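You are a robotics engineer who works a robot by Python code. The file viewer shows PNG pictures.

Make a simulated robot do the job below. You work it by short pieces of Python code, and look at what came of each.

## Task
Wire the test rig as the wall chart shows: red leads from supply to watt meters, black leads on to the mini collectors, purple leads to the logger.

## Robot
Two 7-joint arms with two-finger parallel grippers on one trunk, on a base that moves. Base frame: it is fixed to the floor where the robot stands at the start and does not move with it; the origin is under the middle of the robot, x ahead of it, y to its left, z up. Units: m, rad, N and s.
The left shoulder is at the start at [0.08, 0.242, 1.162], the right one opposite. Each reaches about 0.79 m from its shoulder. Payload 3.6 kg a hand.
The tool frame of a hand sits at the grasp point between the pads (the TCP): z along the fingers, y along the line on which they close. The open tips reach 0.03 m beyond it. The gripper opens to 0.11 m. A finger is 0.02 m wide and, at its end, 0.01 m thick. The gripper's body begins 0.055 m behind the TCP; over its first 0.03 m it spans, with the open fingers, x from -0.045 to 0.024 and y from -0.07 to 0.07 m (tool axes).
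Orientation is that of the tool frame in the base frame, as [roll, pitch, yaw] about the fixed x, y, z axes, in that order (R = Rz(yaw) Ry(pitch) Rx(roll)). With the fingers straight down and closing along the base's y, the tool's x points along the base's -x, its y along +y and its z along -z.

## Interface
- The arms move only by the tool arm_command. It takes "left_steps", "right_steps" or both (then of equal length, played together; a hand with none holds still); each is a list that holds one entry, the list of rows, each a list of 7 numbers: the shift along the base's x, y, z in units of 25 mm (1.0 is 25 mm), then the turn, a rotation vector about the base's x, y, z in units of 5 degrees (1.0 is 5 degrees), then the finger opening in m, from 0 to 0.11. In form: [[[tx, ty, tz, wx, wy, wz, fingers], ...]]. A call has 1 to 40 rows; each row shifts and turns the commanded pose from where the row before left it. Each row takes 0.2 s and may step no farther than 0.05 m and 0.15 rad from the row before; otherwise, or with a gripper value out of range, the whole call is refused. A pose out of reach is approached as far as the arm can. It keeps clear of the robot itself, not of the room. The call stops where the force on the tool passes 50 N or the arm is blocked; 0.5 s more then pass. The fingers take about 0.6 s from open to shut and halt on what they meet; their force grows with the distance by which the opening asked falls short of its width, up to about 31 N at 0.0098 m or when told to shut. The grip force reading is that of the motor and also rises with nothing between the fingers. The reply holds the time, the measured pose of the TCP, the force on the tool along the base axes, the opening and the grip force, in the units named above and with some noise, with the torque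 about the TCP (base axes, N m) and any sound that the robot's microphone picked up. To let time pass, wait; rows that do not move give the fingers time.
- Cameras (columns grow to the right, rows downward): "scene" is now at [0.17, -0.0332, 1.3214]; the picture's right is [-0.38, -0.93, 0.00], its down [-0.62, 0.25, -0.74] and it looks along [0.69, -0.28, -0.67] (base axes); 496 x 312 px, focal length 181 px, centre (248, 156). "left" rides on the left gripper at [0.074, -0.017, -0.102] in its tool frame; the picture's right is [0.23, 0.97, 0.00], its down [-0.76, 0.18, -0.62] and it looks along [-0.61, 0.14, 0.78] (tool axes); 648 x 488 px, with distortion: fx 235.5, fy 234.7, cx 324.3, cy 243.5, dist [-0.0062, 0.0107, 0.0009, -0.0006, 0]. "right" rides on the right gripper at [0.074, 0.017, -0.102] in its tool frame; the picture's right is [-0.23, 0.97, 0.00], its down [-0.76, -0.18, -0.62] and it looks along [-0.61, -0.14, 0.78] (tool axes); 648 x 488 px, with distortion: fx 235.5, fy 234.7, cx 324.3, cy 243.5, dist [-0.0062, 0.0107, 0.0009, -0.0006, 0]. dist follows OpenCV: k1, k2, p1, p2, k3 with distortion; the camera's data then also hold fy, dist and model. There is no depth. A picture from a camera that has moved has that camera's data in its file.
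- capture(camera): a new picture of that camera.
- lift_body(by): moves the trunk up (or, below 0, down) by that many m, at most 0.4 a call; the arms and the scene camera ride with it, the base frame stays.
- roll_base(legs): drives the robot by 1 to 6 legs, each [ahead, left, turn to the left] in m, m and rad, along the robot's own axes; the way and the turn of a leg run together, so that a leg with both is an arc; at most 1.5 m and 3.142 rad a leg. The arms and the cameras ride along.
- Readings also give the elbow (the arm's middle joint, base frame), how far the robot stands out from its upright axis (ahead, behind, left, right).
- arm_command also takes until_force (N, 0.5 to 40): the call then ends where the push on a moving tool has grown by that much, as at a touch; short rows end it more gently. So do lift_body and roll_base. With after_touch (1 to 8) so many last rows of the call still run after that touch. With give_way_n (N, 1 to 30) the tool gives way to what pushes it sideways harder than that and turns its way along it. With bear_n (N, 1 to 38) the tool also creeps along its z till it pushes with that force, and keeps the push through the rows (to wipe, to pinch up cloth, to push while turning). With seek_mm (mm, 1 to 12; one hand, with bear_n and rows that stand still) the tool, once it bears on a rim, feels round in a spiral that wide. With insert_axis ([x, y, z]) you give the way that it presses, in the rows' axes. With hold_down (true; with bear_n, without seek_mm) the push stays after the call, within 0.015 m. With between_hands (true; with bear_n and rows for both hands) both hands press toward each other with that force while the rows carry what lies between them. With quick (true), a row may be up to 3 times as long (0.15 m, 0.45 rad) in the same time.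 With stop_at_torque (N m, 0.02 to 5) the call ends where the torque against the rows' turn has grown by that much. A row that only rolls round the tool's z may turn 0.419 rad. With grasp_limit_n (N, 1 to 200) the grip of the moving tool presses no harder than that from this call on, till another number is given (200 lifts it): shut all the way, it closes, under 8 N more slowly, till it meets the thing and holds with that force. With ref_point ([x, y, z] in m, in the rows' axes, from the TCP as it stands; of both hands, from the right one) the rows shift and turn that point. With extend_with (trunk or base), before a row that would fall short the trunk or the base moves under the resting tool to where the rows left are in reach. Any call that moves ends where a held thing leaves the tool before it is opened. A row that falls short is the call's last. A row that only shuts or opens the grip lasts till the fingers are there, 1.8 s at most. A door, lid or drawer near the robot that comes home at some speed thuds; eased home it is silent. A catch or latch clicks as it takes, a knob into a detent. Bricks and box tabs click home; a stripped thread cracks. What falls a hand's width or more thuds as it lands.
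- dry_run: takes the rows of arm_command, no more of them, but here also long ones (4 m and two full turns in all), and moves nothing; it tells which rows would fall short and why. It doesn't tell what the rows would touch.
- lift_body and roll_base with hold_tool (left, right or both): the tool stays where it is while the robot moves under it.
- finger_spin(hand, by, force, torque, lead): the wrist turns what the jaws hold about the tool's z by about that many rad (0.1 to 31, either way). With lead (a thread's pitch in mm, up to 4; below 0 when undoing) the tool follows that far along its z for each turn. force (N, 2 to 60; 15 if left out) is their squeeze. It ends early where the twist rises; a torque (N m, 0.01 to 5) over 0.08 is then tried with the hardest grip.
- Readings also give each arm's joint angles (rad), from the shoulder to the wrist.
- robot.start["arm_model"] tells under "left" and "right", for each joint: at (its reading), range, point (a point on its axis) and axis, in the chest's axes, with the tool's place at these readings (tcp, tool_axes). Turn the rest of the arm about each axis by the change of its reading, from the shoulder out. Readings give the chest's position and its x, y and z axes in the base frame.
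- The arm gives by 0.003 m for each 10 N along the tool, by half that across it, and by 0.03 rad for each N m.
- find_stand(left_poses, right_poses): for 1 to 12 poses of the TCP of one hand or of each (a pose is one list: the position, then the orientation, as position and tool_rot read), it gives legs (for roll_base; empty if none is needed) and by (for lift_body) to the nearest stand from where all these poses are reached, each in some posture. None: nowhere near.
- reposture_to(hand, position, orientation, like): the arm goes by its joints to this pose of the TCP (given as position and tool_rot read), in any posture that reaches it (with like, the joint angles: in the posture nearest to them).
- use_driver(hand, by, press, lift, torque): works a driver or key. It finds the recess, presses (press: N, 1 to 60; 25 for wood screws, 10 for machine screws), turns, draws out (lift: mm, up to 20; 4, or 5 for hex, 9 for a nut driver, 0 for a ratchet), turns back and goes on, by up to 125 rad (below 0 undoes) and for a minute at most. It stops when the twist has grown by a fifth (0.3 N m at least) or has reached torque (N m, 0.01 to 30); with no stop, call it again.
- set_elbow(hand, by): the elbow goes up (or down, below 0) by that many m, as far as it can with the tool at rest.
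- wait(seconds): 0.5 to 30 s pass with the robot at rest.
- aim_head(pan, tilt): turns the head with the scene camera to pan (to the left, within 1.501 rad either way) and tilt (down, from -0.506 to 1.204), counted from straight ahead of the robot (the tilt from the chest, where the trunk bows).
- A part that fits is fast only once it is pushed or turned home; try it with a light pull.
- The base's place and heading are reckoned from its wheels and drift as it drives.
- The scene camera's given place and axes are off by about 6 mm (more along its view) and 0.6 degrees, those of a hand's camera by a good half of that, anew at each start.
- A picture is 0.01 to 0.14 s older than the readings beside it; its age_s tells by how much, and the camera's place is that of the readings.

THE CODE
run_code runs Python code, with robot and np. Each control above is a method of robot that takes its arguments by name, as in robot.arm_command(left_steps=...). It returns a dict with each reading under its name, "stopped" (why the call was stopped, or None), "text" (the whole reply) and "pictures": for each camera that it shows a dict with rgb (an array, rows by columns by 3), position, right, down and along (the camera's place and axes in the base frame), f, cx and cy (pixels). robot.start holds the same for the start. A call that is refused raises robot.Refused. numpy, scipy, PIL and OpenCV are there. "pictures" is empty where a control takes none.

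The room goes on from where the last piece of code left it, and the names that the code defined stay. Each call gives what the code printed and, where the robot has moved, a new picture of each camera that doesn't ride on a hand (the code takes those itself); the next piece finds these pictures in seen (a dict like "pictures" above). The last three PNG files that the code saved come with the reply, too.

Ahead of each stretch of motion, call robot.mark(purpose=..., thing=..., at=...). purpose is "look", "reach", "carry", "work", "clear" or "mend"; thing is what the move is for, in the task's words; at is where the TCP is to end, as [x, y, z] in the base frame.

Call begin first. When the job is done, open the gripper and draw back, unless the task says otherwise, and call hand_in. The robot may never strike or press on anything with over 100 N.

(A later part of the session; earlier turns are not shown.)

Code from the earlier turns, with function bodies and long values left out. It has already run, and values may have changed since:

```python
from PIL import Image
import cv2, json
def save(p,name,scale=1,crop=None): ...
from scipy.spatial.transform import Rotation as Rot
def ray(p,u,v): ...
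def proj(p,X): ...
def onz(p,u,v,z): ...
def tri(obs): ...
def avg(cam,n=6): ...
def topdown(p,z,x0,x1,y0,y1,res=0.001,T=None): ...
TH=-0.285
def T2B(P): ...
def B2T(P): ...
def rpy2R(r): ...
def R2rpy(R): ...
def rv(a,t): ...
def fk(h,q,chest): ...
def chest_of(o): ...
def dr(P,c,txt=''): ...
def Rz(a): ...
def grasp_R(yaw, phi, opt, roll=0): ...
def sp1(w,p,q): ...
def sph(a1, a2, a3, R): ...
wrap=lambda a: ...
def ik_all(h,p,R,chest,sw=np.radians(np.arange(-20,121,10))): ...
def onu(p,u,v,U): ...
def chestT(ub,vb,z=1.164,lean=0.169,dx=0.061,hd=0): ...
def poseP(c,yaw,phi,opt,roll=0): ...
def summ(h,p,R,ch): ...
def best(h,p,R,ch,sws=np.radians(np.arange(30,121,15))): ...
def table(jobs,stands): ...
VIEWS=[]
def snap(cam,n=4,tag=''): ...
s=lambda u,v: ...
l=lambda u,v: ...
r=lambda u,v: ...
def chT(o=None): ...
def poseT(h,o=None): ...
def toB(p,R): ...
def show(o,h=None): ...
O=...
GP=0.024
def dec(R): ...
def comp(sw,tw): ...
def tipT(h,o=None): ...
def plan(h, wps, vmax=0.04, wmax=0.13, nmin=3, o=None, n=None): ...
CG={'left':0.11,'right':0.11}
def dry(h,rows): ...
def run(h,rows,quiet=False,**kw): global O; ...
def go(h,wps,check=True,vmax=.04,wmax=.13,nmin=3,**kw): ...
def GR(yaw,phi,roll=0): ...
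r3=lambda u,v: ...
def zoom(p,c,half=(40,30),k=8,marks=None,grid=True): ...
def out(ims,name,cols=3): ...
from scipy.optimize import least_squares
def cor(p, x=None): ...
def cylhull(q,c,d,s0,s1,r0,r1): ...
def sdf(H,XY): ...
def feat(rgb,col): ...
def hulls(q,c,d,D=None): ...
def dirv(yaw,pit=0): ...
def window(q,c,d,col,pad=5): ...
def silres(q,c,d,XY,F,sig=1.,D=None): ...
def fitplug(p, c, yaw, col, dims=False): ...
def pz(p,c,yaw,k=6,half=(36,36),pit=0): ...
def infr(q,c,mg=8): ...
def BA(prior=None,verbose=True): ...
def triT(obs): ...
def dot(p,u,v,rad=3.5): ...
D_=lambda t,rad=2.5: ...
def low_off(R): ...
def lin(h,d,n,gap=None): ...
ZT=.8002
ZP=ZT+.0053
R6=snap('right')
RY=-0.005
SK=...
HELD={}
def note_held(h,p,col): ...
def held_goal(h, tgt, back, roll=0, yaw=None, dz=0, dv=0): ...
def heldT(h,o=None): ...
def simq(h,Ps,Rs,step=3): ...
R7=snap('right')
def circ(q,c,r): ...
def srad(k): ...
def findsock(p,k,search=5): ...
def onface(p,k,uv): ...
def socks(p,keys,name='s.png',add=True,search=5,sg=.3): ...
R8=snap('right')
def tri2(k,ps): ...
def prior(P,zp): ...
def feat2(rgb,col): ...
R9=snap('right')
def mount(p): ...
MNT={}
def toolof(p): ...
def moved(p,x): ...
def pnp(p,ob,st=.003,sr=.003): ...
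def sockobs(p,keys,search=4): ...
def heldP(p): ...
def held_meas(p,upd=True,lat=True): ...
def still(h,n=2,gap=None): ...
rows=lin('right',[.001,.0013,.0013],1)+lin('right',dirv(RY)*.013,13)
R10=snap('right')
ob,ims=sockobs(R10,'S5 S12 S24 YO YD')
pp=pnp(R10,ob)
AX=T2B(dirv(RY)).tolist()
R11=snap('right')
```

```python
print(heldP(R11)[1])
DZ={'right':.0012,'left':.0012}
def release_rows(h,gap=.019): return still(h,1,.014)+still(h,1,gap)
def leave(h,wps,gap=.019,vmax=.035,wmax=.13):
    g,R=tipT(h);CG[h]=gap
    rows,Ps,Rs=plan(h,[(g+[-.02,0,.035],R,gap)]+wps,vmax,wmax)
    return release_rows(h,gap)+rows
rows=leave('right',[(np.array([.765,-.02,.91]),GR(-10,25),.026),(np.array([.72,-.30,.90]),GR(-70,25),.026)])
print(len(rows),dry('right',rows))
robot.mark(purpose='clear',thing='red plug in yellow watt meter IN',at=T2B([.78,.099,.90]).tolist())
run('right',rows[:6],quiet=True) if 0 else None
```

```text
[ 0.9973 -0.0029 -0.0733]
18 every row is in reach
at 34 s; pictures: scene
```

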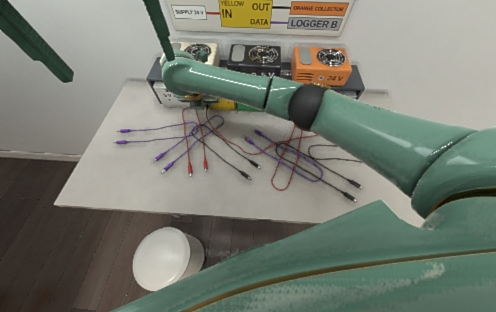

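```python
DZ={'right':.0006,'left':.0006}
def clear(h,thing,d=(-.028,0,.045),gap=.019):
    g,R=tipT(h);CG[h]=gap;rows,Ps,Rs=plan(h,[(g+np.array(d),R,gap)],.025)
    robot.mark(purpose='clear',thing=thing,at=T2B(Ps[-1]).tolist())
    return run(h,release_rows(h,gap)+rows)
clear('right','red plug in yellow watt meter IN')
R12=snap('right',2);save(R12,'l.png',5,(220,120,440,300))
robot.mark(purpose='reach',thing='red lead, second plug',at=T2B([.71,-.31,.83]).tolist())
go('right',[(np.array([.765,-.08,.91]),GR(-20,22),.028),(np.array([.725,-.31,.90]),GR(-75,25),.028)],vmax=.035)
R13=snap('right');save(R13,'r.png',3,(110,30,540,300))
```

```text
t=36.4 stopped=None
 right T[0.7714 0.0986 0.9121] F[1.9 0.  0. ] M[ 0.02 -0.03  0.  ] gap 0.019 grip 0.1 q[ 1.25  0.08 -1.13  1.35  1.26 -2.2  -0.97]
 | right joints allow a turn about the tool's z of: [4.014, -2.094]
t=39.9 stopped=None
 right T[ 0.7236 -0.3012  0.9215] F[0.4 0.1 0.1] M[-0.03  0.   -0.02] gap 0.0282 grip 0.0 q[ 1.39  1.2  -1.41  2.14  2.09 -2.42  0.42]
 | right joints allow a turn about the tool's z of: [2.618, -3.665]
at 40 s; pictures: scene, l.png, r.png
```

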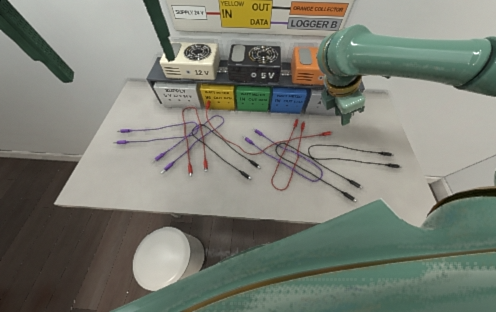

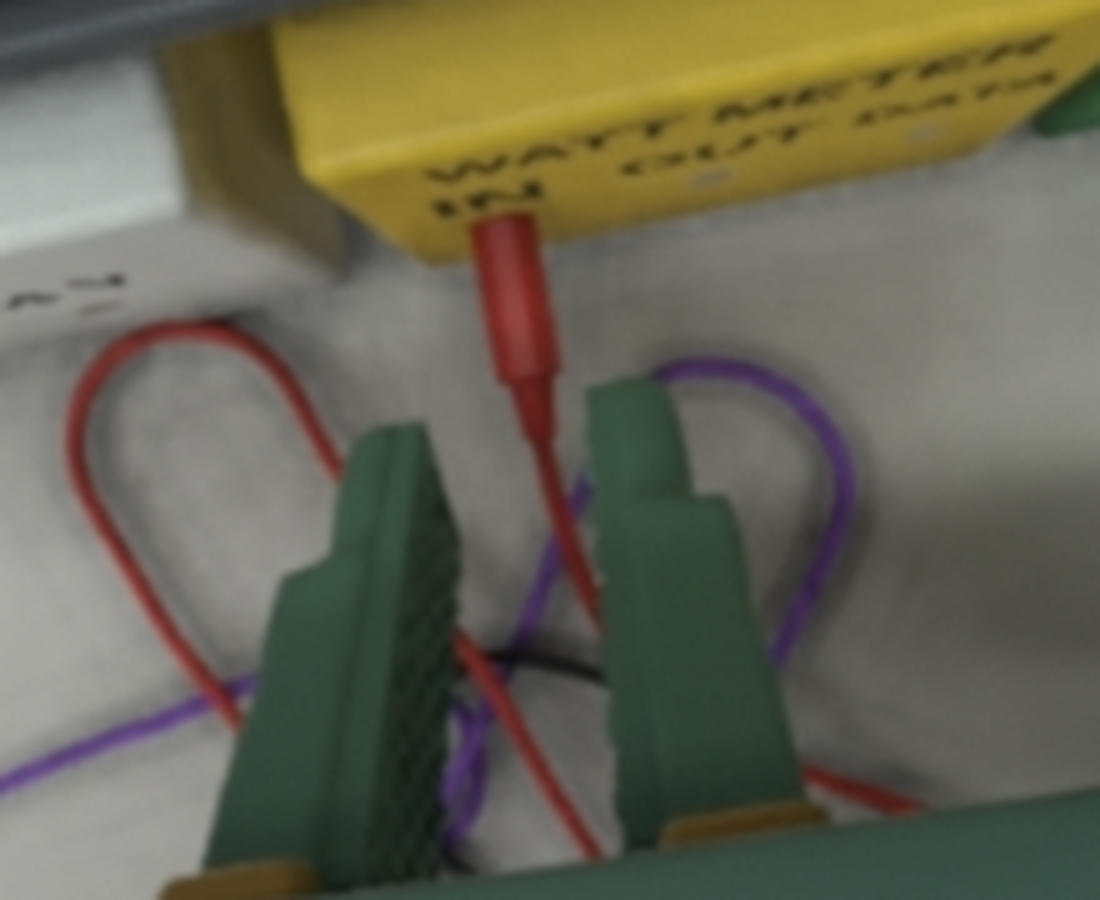

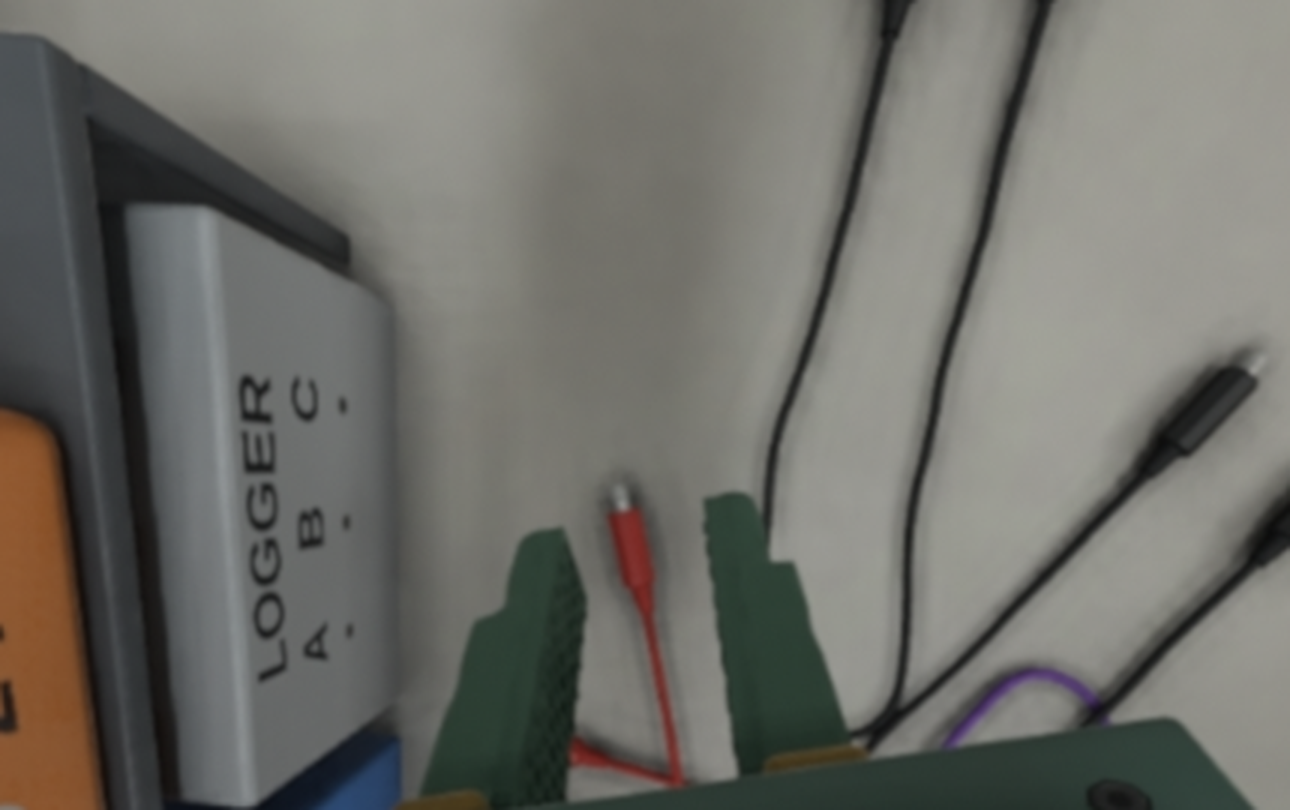

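```python
def pxT(p,u,v,z=None): return onz(cor(p),u,v,ZP if z is None else z)
def locate(p,a,b,col,name='s.png'):
    # a: pixel near the shoulder, b: pixel near the rear
    A,B=pxT(p,*a),pxT(p,*b);f=fitplug(p,A,np.arctan2(*(A-B)[1::-1]),col)
    print('plug',f[0],'yaw %.1f err %.3f'%(np.degrees(f[1]),f[2]));out([pz(p,f[0],f[1],7,(50,50))],name);return f[0],f[1]
def grip_goal(c,yaw,phi,back=None):
    R=GR(np.degrees(yaw),phi);ph=np.radians(phi)
    back=(.01*np.cos(ph)+(.03-GP)*np.sin(ph)+.003) if back is None else back
    g=c-dirv(yaw)*back;g[2]=ZT-low_off(R);return g,R
TG={}
def approach(h,c,yaw,col,phi=33,gap=.026,via=[],thing='plug',hov=.005,back=None):
    g,R=grip_goal(c,yaw,phi,back);TG[h]=dict(c=c,yaw=yaw,col=col,phi=phi,back=back)
    robot.mark(purpose='reach',thing=thing,at=T2B(g-GP*R[:,2]).tolist())
    go(h,via+[(g+[0,0,.03],R,gap),(g+[0,0,hov],R,gap)],vmax=.03)
    p=snap(h,3);f=fitplug(p,c,yaw,col);t,Rn=toolof(p);gn=t+GP*Rn[:,2];g2,R2_=grip_goal(f[0],f[1],phi,back)
    TG[h].update(c=f[0],yaw=f[1],d=g2-gn,dyaw=wrap(f[1]-np.arctan2(Rn[1,0],Rn[0,0])),pic=p)
    print('plug',f[0],'yaw %.1f err %.3f'%(np.degrees(f[1]),f[2]),'to go mm',(TG[h]['d']*1000).round(1),'dyaw %.1f'%np.degrees(TG[h]['dyaw']))
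    out([pz(p,f[0],f[1],7,(70,55))],'r.png');return p
def grip(h):
    T=TG[h];d=T['d'];n=int(np.ceil(-d[2]/.001))+4
    r0=lin(h,[d[0],d[1],-.0005],1)
    if abs(T['dyaw'])>.02:
        _,R=poseT(h);r0[0][5]=float(T['dyaw']/np.radians(5));e=-(Rz(T['dyaw'])-np.eye(3))@R[:,2]*GP;r0[0][:3]=list(map(float,np.array(r0[0][:3])+T2B(e)/.025))
    rows=r0+lin(h,[0,0,-.001*n],n)+lin(h,[0,0,.0008],1,.018)+still(h,1,.012)+still(h,2,0.)
    run(h,rows,until_force=2.5,after_touch=4)
    p=snap(h,3);t,R=toolof(p);yaw=np.arctan2(R[1,0],R[0,0]);g=t+GP*R[:,2];print('tips over table (camera) %.4f'%(g[2]+low_off(R)-ZT))
    c=g+dirv(yaw)*.0145;c[2]=g[2]+low_off(R)-.0006+.0053
    HELD[h]=dict(c=R.T@(c-t),d=R.T@dirv(yaw),pic=p,col=T['col']);HELD[h]['c'][1]=CY[h]
    out([held_meas(p),zoom(p,(325,215),(52,52),4)],'l.png');return p
CY={'right':-.0012,'left':0.}
c,yaw=locate(R13,(318,200),(322,225),'R')
approach('right',c,yaw,'R',thing='red lead, second plug');
```

```text
plug [ 0.7414 -0.3144  0.8055] yaw -73.9 err 0.066
t=41.3 stopped=None
 right T[ 0.7327 -0.2865  0.8352] F[ 0.  -0.1  0.6] M[-0.02  0.    0.01] gap 0.0261 grip 0.1 q[ 1.21  1.02 -1.47  1.97  1.82 -2.4   0.44]
 | right joints allow a turn about the tool's z of: [2.618, -3.491]
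plug [ 0.7417 -0.3154  0.8055] yaw -73.9 err 0.081 to go mm [ 2.4 -2.7 -4.9] dyaw 0.1
at 41 s; pictures: scene, s.png, r.png
```

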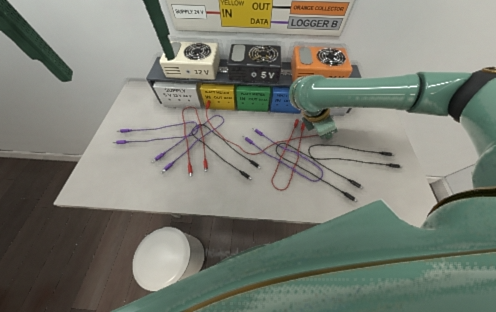

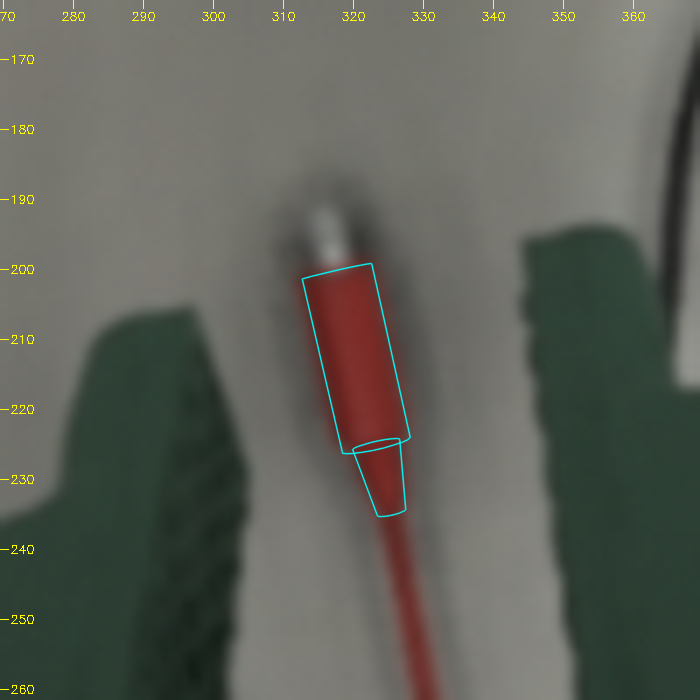

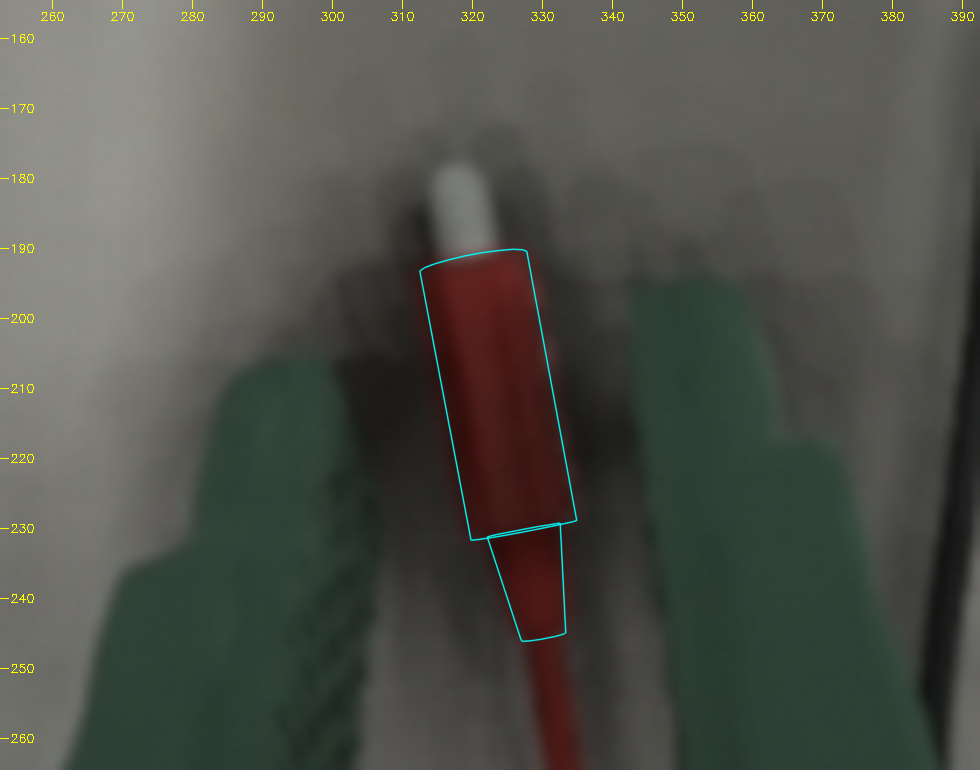

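```python
_grip=grip
def grip(h):
    TG[h]['d']=TG[h]['d']-toolof(TG[h]['pic'])[1][:,1]*CY[h];return _grip(h)
R14=grip('right')
g0,R0_=tipT('right');g1,R1_=held_goal('right',SK['S24'],.035,roll=10,dz=DZ['right'])
wps=[(g0+[0,.008,.045],R0_,None),(np.array([.745,-.15,.915]),GR(-40,22),None),(np.array([.735,.09,.90]),GR(-5,28,5),None),(g1,R1_,None)]
rows,Ps,Rs=plan('right',wps,vmax=.035);print(len(rows),dry('right',rows));simq('right',Ps,Rs)
print(dry('right',rows+lin('right',[.04,0,0],1)))
```

```text
t=44.9 stopped=None
 right T[ 0.7342 -0.2908  0.8315] F[-0.3 -1.7  2.6] M[ 0.   -0.01 -0.01] gap 0.0098 grip 30.8 q[ 1.19  1.02 -1.46  1.96  1.8  -2.38  0.42]
 | right joints allow a turn about the tool's z of: [2.618, -3.491] | a touch in row 9; it went on from row 11
tips over table (camera) -0.0002
in hand: along,lateral change mm [-1.18 -0.32] c [ 0.0079 -0.0015  0.0362] px [320.5 198.1]
19 every row is in reach
0 [ 0.734 -0.291  0.832] sw 80-120 [ 1.47  1.01 -1.81  1.96  1.77 -2.16  0.36] 0.56
3 [ 0.735 -0.27   0.893] sw 90-130 [ 1.68  1.   -1.86  2.04  2.   -2.27  0.43] 0.48
6 [ 0.738 -0.195  0.931] sw 80-120 [ 1.59  0.9  -1.59  2.06  2.05 -2.35  0.19] 0.46
9 [ 0.736 -0.103  0.937] sw 70-130 [ 1.64  0.71 -1.61  1.99  1.9  -2.15 -0.14] 0.52
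12 [ 0.729 -0.002  0.932] sw 60-130 [ 1.64  0.44 -1.63  1.82  1.76 -2.03 -0.39] 0.69
15 [0.724 0.098 0.919] sw 30-130 [ 1.5   0.18 -1.51  1.57  1.5  -2.01 -0.61] 0.58
18 [0.76  0.16  0.867] sw 30-130 [ 1.43  0.01 -1.57  1.2   1.17 -1.63 -0.89] 0.42
19 [0.763 0.163 0.863] sw 30-130 [ 1.42  0.   -1.57  1.17  1.15 -1.6  -0.9 ] 0.4
every row is in reach
at 45 s; pictures: scene, l.png
```

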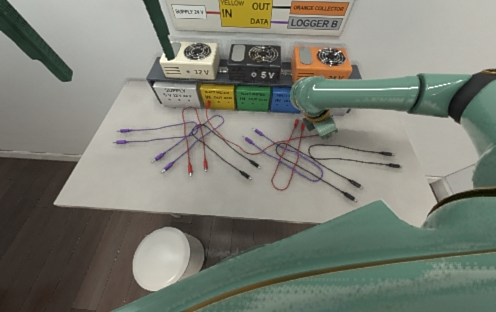

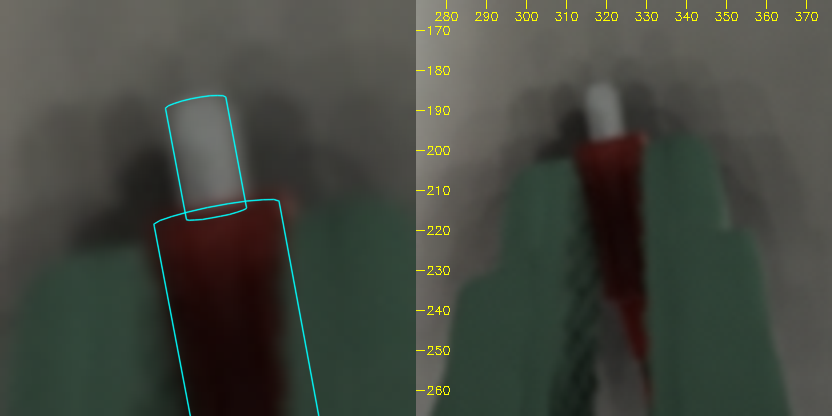

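```python
HELD['right']['c']+=toolof(R14)[1].T@[0,0,.0006]
AIM={}
def aim(h,k,keys,search=4,upd=True):
    p=snap(h,4);im0=held_meas(p,upd);ob,ims=sockobs(p,keys,search);pp=pnp(p,ob);c,d=heldP(pp)
    e=c-SK[k];print(list(ob),'plug - socket mm',(e*1000).round(1),'dir',d,'(raw',((heldP(p)[0]-SK[k])*1000).round(1),')')
    AIM[h]=dict(k=k,e=e,d=d,pic=p,pp=pp,ob=ob);q=cor(pp)
    big=zoom(p,(322,165),(150,105),3,[circ(q,SK[k],.004),hulls(q,c,d)[0],proj(q,c+d*(-e[0]))],False)
    c_=np.zeros((630+100,900+416,3),np.uint8);c_[:630,:900]=big;c_[:416,900:]=im0
    for i,m in enumerate(ims[:9]): c_[630:,i*140:i*140+140]=m
    Image.fromarray(c_).save('r.png');return p
def push(h,thing,force=13,pin=.009,over=.004,ex=(0,0)):
    A=AIM[h];e=A['e'];n=dirv(RY);dist=-e@n;lat=-(e-n*(e@n))+[0,ex[0],DZ[h]+ex[1]]
    free=dist-pin-.002;n1=max(2,int(np.ceil(free/.005)));n2=int(np.ceil((pin+.002+over)/.0015));m=min(2,n1)
    rows=lin(h,n*free*m/n1+lat,m)+(lin(h,n*free*(n1-m)/n1,n1-m) if n1>m else [])+lin(h,n*(pin+.002+over),n2)
    t,R=poseT(h);robot.mark(purpose='work',thing=thing,at=T2B(t+n*dist+lat).tolist())
    run(h,rows,until_force=force);return after(h)
def after(h):
    A=AIM[h];p=snap(h,3);im0=held_meas(p,False);c,d=heldP(p);c0=heldP(A['pic'])[0]
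    print('plug - socket now mm',((A['e']+c-c0)*1000).round(1),'dir',d);out([zoom(p,(322,190),(55,45),7,grid=False)],'l.png');return p
g1,R1_=held_goal('right',SK['S24'],.04,roll=10,dz=DZ['right']);wps[-1]=(g1,R1_,None)
robot.mark(purpose='carry',thing='red lead to supply 24 V',at=T2B(g1-GP*R1_[:,2]).tolist())
go('right',wps,vmax=.035)
R15=aim('right','S24','S5 S12 S24 YO YD')
```

```text
t=49.2 stopped=None
 right T[0.7599 0.1635 0.8621] F[ 0.8  0.9 -0.4] M[ 0.04 -0.03  0.01] gap 0.0098 grip 30.9 q[ 1.24 -0.02 -1.28  1.18  0.96 -1.74 -1.  ]
 | right joints allow a turn about the tool's z of: [3.316, -2.094]
in hand: along,lateral change mm [-0.18 -0.03] c [ 0.0081 -0.0015  0.0356] px [320.4 198.3]
pnp shift mm [-1.1 -0.5 -1.9] rot [-0.0028  0.0002 -0.0002] res px [ 0.6 -0.1 -0.3  0.2 -0.1 -0.1  0.  -0.1  0.   0. ]
['S5', 'S12', 'S24', 'YO', 'YD'] plug - socket mm [-41.1   0.7  -2.3] dir [ 0.9999 -0.0032 -0.0098] (raw [-40.    1.6  -0.3] )
at 49 s; pictures: scene, r.png
```

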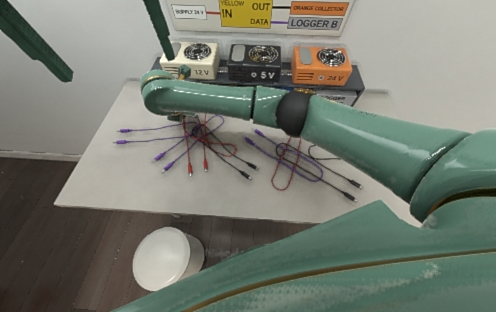

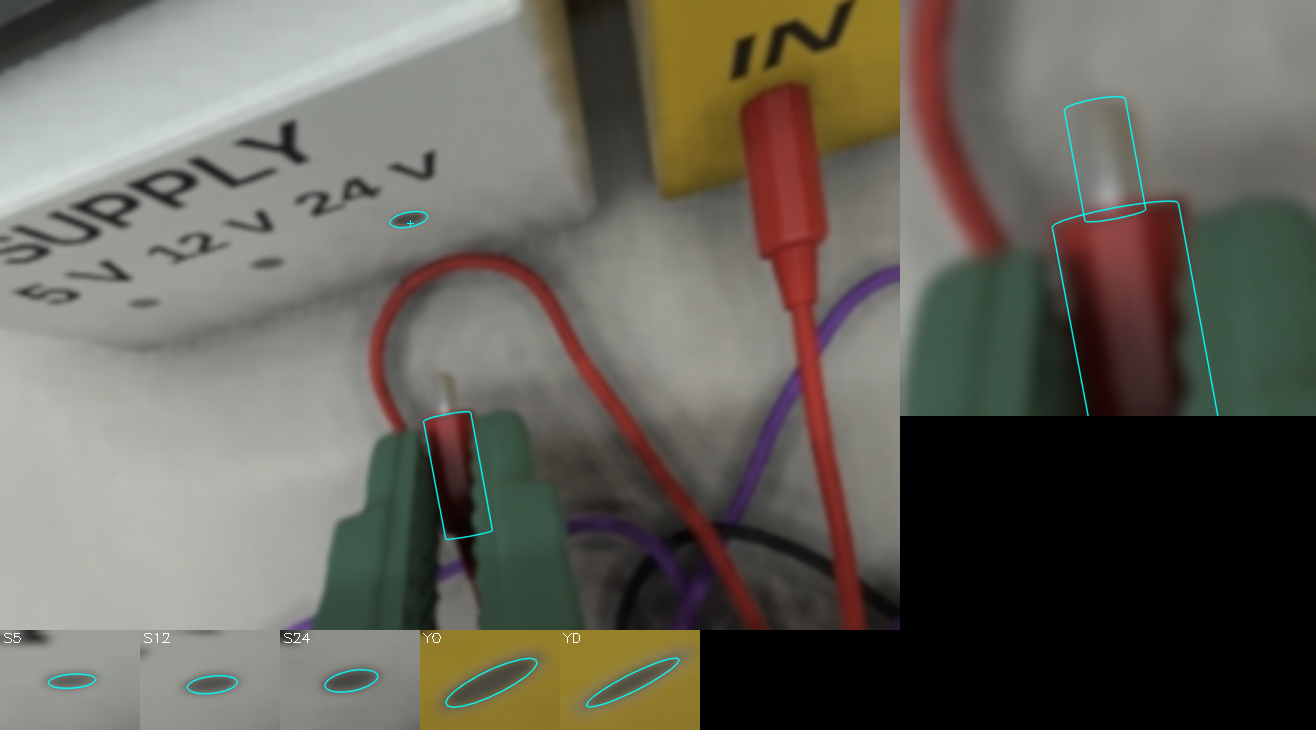

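```python
SK['S5'][1]=.2372;CY['right']=-.001
push('right','red plug into supply 24 V',ex=(.0005,-.0002));
```

```text
t=52.8 stopped=None
 right T[0.7992 0.1627 0.8655] F[-7.8 -5.4 -0.5] M[-0.1   0.24 -0.11] gap 0.0098 grip 31.1 q[ 1.29 -0.04 -1.27  1.01  0.96 -1.61 -1.15]
 | right joints allow a turn about the tool's z of: [4.712, -1.92] | heard: snap
in hand: along,lateral change mm [0.06 0.2 ] c [ 0.0082 -0.0013  0.0356] px [320.7 198.2]
plug - socket now mm [-0.3  0.6  0.6] dir [ 0.9999 -0.0078 -0.0123]
at 53 s; pictures: scene, l.png
```

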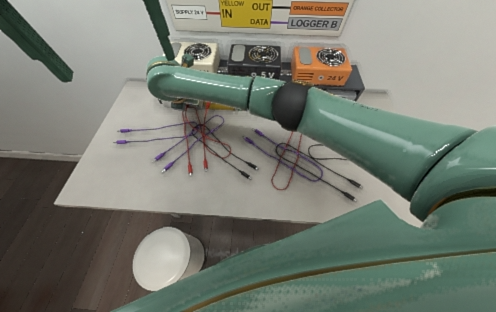

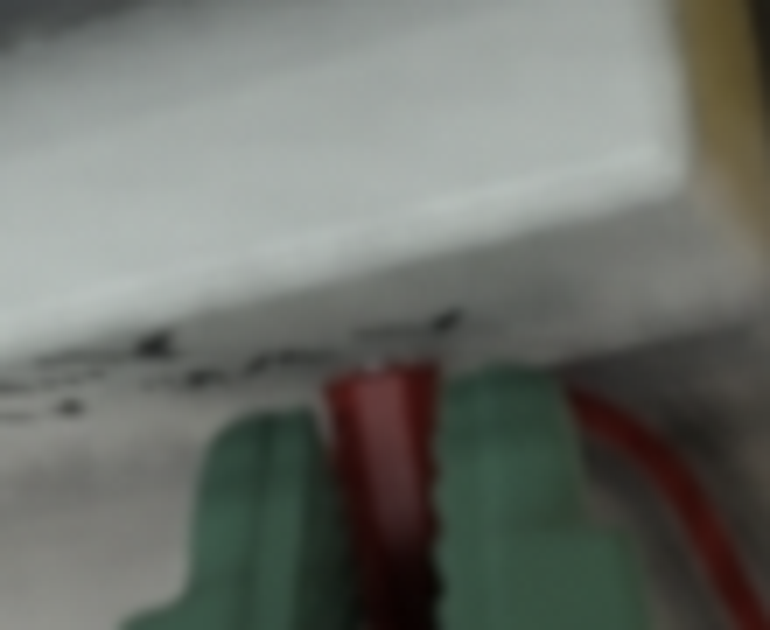

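```python
run('right',lin('right',[.002,-.0008,0],2))
p=after('right')
clear('right','red plug in supply 24 V')
R16=snap('right',2);save(R16,'r.png',5,(220,100,440,280))
```

```text
t=53.5 stopped=None
 right T[0.7994 0.1631 0.8654] F[-10.2  -3.7  -0.9] M[-0.01  0.29 -0.07] gap 0.0098 grip 31.1 q[ 1.29 -0.04 -1.26  1.01  0.96 -1.6  -1.16]
 | right joints allow a turn about the tool's z of: [4.712, -1.92]
in hand: along,lateral change mm [-0.03  0.14] c [ 0.0081 -0.0014  0.0355] px [320.6 198.3]
plug - socket now mm [-1.   1.   0.5] dir [ 0.9999 -0.0058 -0.014 ]
t=56.9 stopped=None
 right T[0.7769 0.1623 0.9097] F[-0.3 -0.2  1.2] M[-0.02 -0.01 -0.01] gap 0.0195 grip 0.1 q[ 1.31 -0.02 -1.21  1.19  1.04 -1.83 -1.03]
 | right joints allow a turn about the tool's z of: [3.665, -2.094]
at 57 s; pictures: scene, l.png, r.png
```

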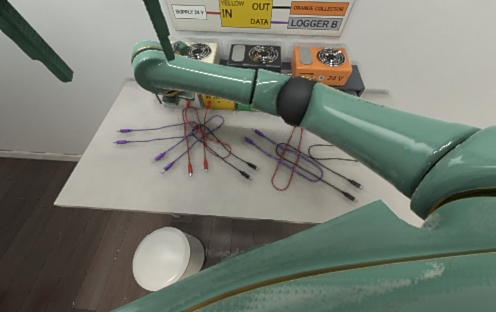

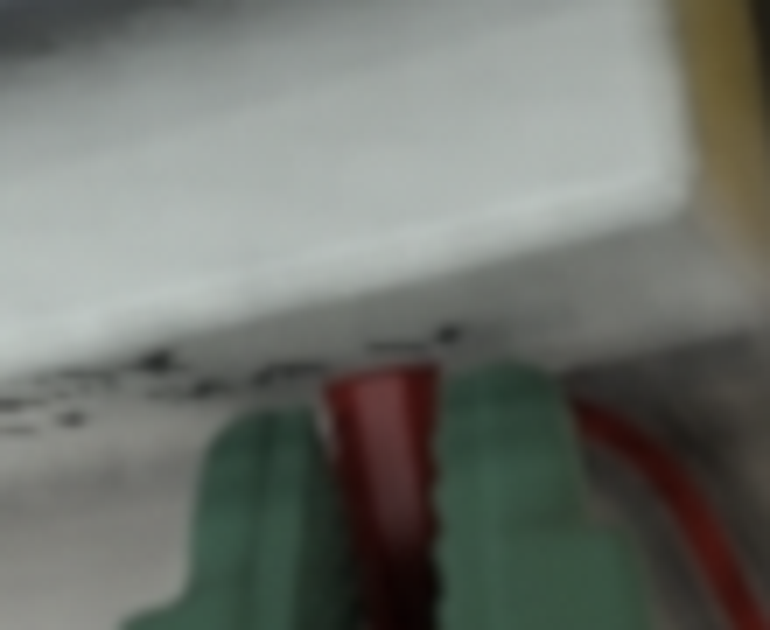

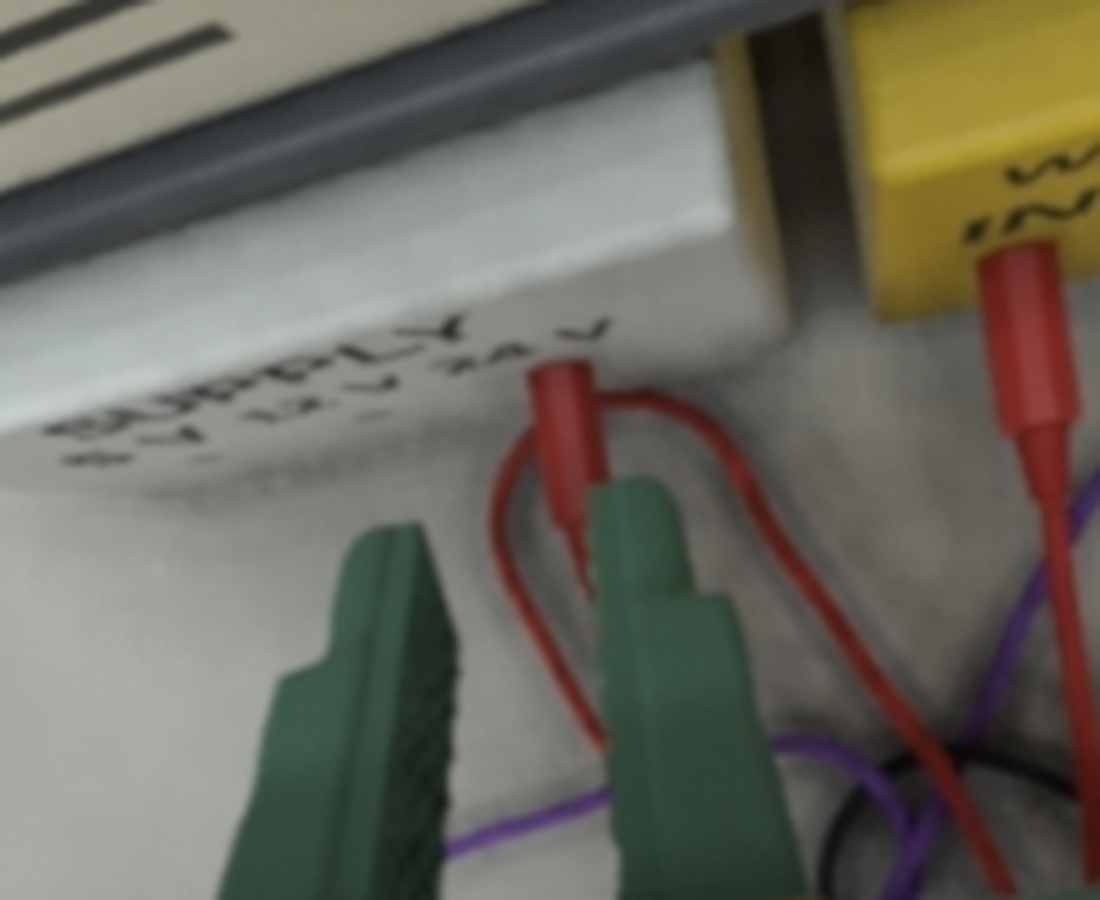

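```python
def release_rows(h,gap=.019): return still(h,1,gap)
robot.mark(purpose='reach',thing='second red lead, plug',at=T2B([.765,-.2,.83]).tolist())
go('right',[(np.array([.76,0.03,.915]),GR(-5,30,3),.026),(np.array([.765,-.20,.895]),GR(-19,33),.026)],vmax=.035)
R17=snap('right');L17=snap('left');S17=snap('scene')
save(R17,'r.png',2.6,(0,40,500,300));save(L17,'l.png',5,(170,20,410,250))
Image.fromarray(topdown(cor(S17),.803,0.48,0.86,-0.42,0.42,0.00065)).save('s.png')
```

```text
t=59.9 stopped=None
 right T[ 0.7525 -0.1955  0.9149] F[-0.7  0.4 -0.2] M[ 0.01  0.02 -0.04] gap 0.0254 grip 0.1 q[ 1.12  0.97 -1.17  2.22  1.51 -2.32 -0.48]
 | right joints allow a turn about the tool's z of: [3.491, -2.443]
at 60 s; pictures: scene, r.png, l.png, s.png
```

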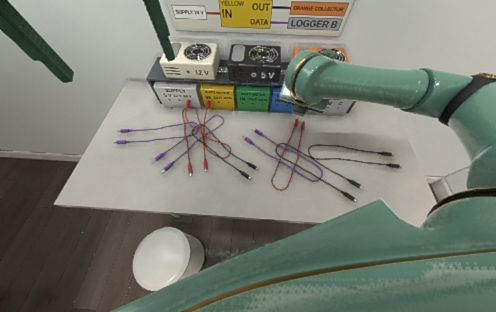

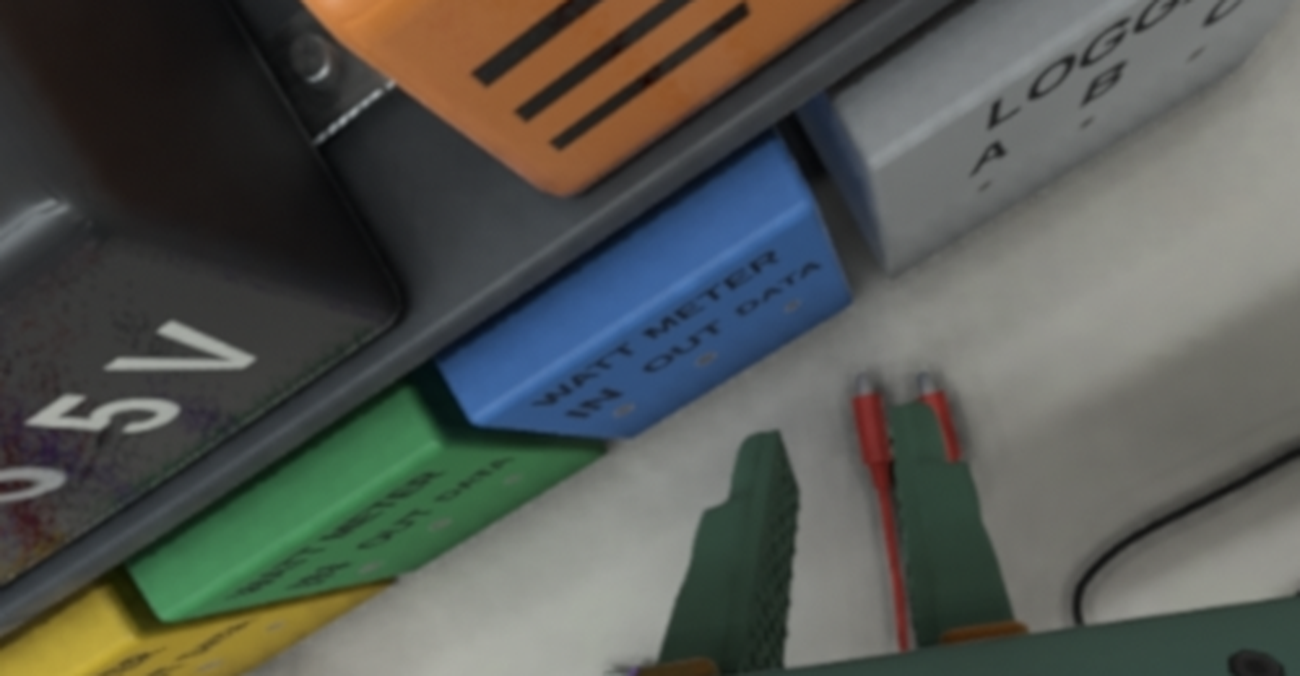

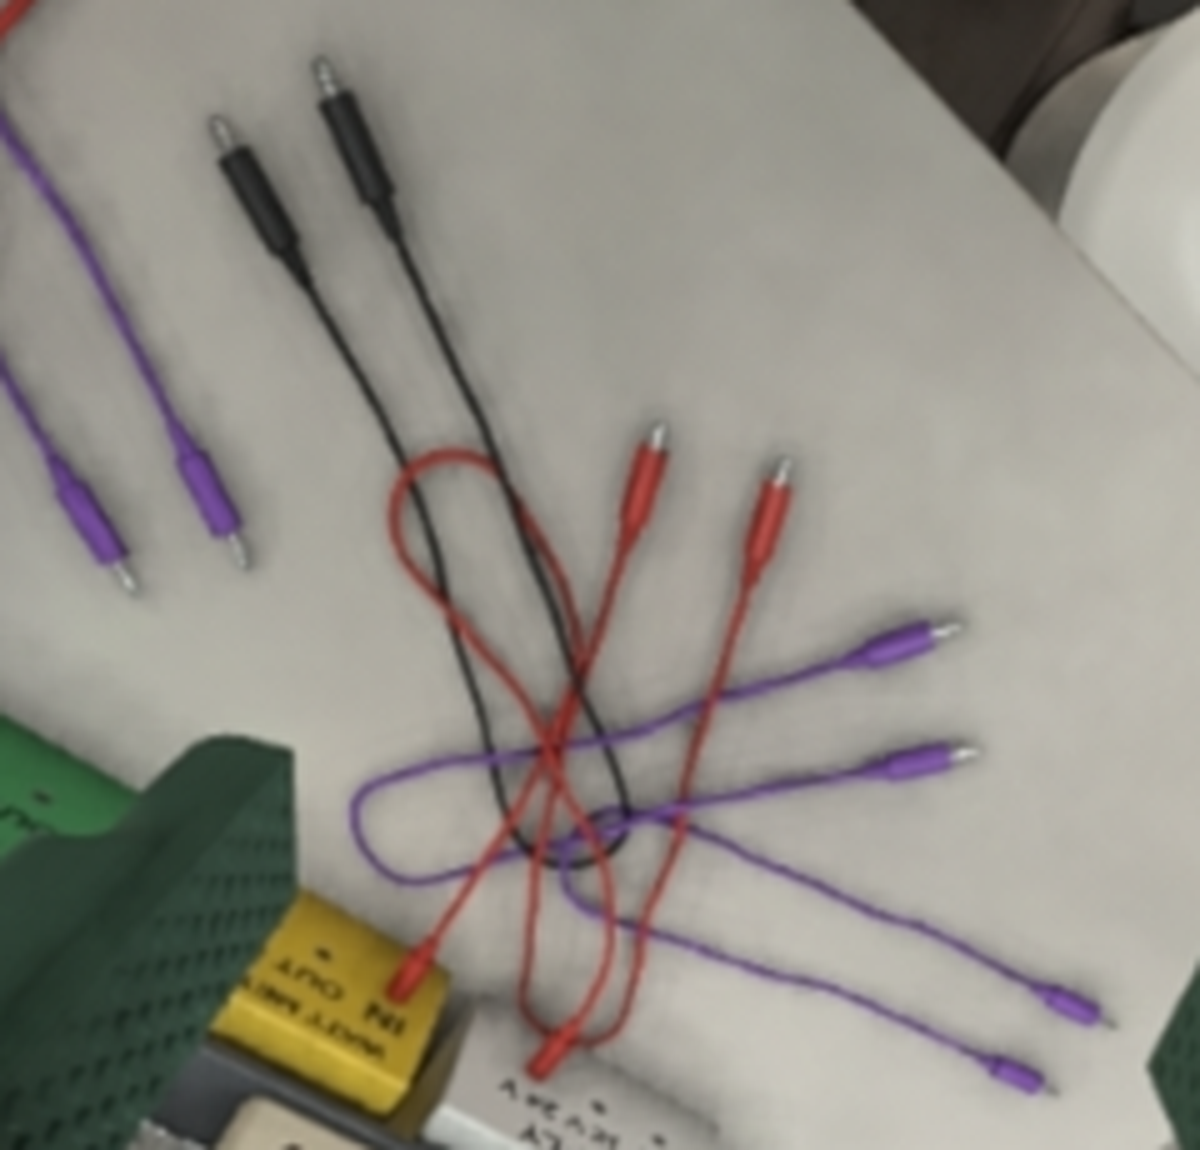

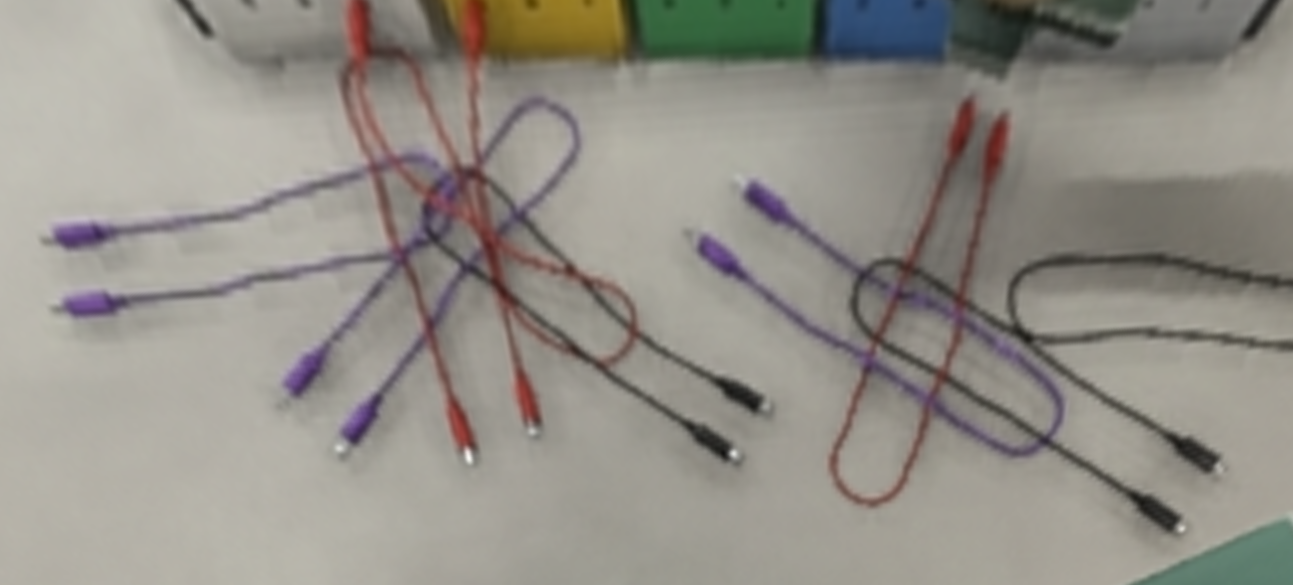

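```python
c,yaw=locate(R17,(333,192),(337,217),'R')
print(pxT(R17,357,191),pxT(R17,365,216))
nrm=dirv(yaw+np.pi/2)
approach('right',c+nrm*.0005,yaw,'R',gap=.0165,thing='second red lead, plug',hov=.0125);
```

```text
plug [ 0.7888 -0.2087  0.8055] yaw -18.7 err 0.065
[ 0.7774 -0.2303  0.8055] [ 0.752  -0.2253  0.8055]
t=61.6 stopped=None
 right T[ 0.7629 -0.1984  0.8442] F[0.5 0.2 0.9] M[ 0.01 -0.01 -0.01] gap 0.0164 grip 0.1 q[ 0.95  0.94 -1.18  2.09  1.19 -2.08 -0.65]
 | right joints allow a turn about the tool's z of: [4.887, -2.443]
plug [ 0.7893 -0.2091  0.8055] yaw -20.3 err 0.114 to go mm [  1.5  -1.4 -13.6] dyaw -1.1
at 62 s; pictures: scene, s.png, r.png
```

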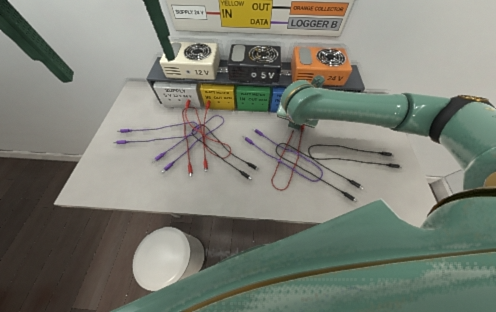

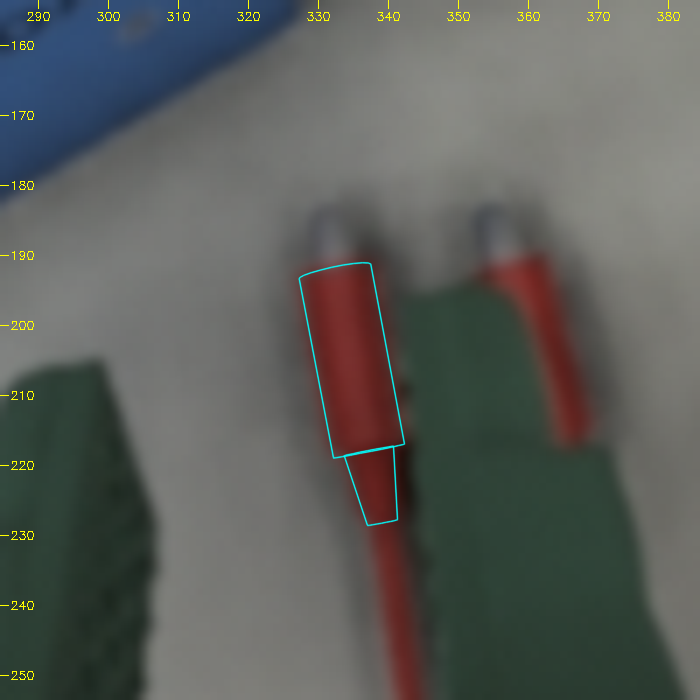

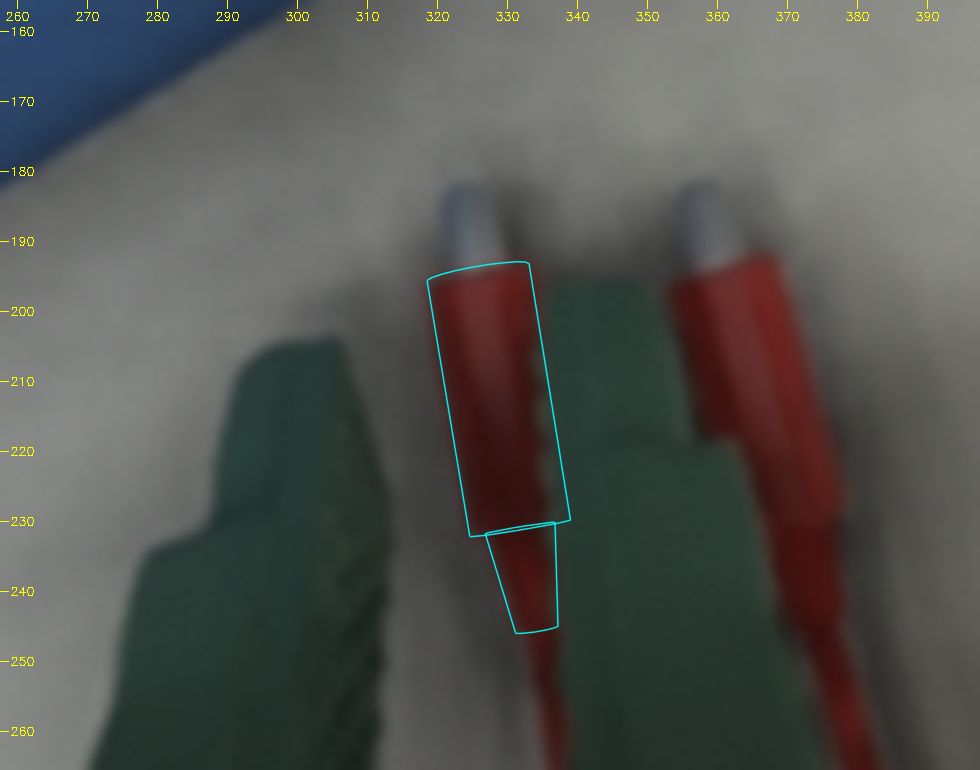

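```python
def grip(h,adj=(0,0),lift=.0012):
    T=TG[h];Rn=toolof(T['pic'])[1];yaw=np.arctan2(Rn[1,0],Rn[0,0]);d=T['d']-Rn[:,1]*CY[h]+dirv(yaw)*(adj[0]-.0006)+dirv(yaw+np.pi/2)*adj[1]
    dz=-d[2];pre=max(0,dz-.0035);n=8
    r0=lin(h,[d[0],d[1],-min(pre,.001)],1)+(lin(h,[0,0,-(pre-.001)],int(np.ceil((pre-.001)/.003))) if pre>.001 else [])
    if abs(T['dyaw'])>.03:
        r0[0][5]=float(T['dyaw']/np.radians(5));e=-(Rz(T['dyaw'])-np.eye(3))@Rn[:,2]*GP;r0[0][:3]=list(map(float,np.array(r0[0][:3])+T2B(e)/.025))
    rows=r0+lin(h,[0,0,-.001*n],n)+lin(h,[0,0,lift],1,max(.013,CG[h]-.009))+still(h,1,0.)
    run(h,rows,until_force=2.5,after_touch=2)
    p=snap(h,3);t,R=toolof(p);yaw=np.arctan2(R[1,0],R[0,0]);g=t+GP*R[:,2];print('tips over table (camera) %.4f'%(g[2]+low_off(R)-ZT))
    c=g+dirv(yaw)*.0145;c[2]=g[2]+low_off(R)-(0 if O[h+'_wrist_force'][2]>1.2 else .0004)+.0053
    HELD[h]=dict(c=R.T@(c-t),d=R.T@dirv(yaw),pic=p,col=T['col']);HELD[h]['c'][1]=CY[h]
    out([held_meas(p,lat=False),zoom(p,(325,215),(52,52),4)],'l.png');return p
def aim(h,k,keys,search=4,upd=True):
    p=snap(h,4);im0=held_meas(p,upd,lat=False);ob,ims=sockobs(p,keys,search);pp=pnp(p,ob);c,d=heldP(pp)
    e=c-SK[k];print(list(ob),'plug - socket mm',(e*1000).round(1),'dir',d,'(raw',((heldP(p)[0]-SK[k])*1000).round(1),')')
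    AIM[h]=dict(k=k,e=e,d=d,pic=p,pp=pp,ob=ob);q=cor(pp)
    big=zoom(p,(322,165),(150,105),3,[circ(q,SK[k],.004),hulls(q,c,d)[0],proj(q,c+d*(-e[0]))],False)
    c_=np.zeros((630+100,900+416,3),np.uint8);c_[:630,:900]=big;c_[:416,900:]=im0
    for i,m in enumerate(ims[:9]): c_[630:,i*140:i*140+140]=m
    Image.fromarray(c_).save('r.png');return p
R18=grip('right',adj=(-.0002,.0008))
g0,R0_=tipT('right');g1,R1_=held_goal('right',SK['S12'],.04,roll=12,dz=DZ['right'])
wps=[(g0+[-.012,.004,.04],R0_,None),(np.array([.745,-.05,.885]),GR(-8,30),None),(np.array([.745,.13,.885]),GR(0,33,8),None),(g1,R1_,None)]
rows,Ps,Rs=plan('right',wps,vmax=.03);print(len(rows),dry('right',rows+lin('right',[.045,0,0],1)))
```

```text
t=64.9 stopped=None
 right T[ 0.7628 -0.2003  0.8313] F[0.4 0.3 0.1] M[ 0.02 -0.01 -0.03] gap 0.01 grip 31.0 q[ 0.93  0.93 -1.19  2.07  1.15 -2.04 -0.67]
 | right joints allow a turn about the tool's z of: [4.887, -2.443] | a touch in row 11; it went on from row 14
tips over table (camera) 0.0014
in hand: along,lateral change mm [2.1  0.12] c [ 0.0109 -0.001   0.0377] px [320.3 192.9]
18 every row is in reach
at 65 s; pictures: scene, l.png
```

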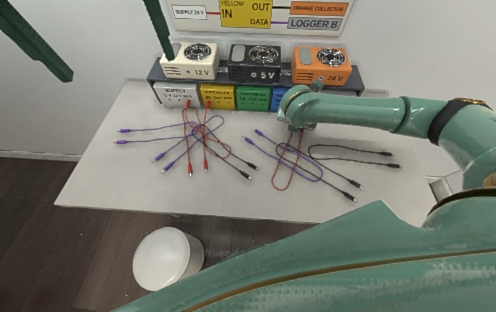

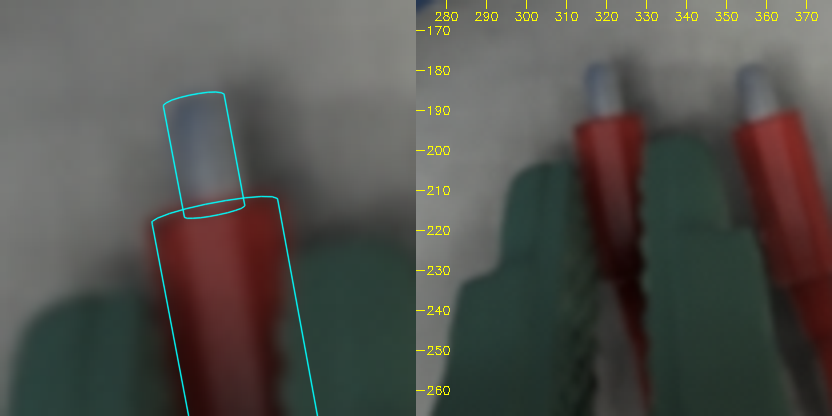

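```python
robot.mark(purpose='carry',thing='red lead to supply 12 V',at=T2B(g1-GP*R1_[:,2]).tolist())
run('right',rows)
R19=aim('right','S12','S5 S12 YO YD')
```

```text
t=68.9 stopped=None
 right T[0.7548 0.1994 0.8632] F[0.6 1.1 0. ] M[-0.02 -0.03  0.01] gap 0.01 grip 31.3 q[ 1.28 -0.13 -1.32  1.01  0.94 -1.62 -1.04]
 | right joints allow a turn about the tool's z of: [3.491, -2.094]
in hand: along,lateral change mm [-0.15 -0.06] c [ 0.0108 -0.001   0.0376] px [320.3 193.1]
pnp shift mm [ 0.5  0.3 -1.6] rot [-0.001   0.      0.0024] res px [ 0.1  0.  -0.   0.  -0.  -0. ]
['S5', 'S12', 'YO'] plug - socket mm [-41.4   2.9  -0.7] dir [ 1.      0.0033 -0.0035] (raw [-41.8   2.8   1. ] )
at 69 s; pictures: scene, r.png
```

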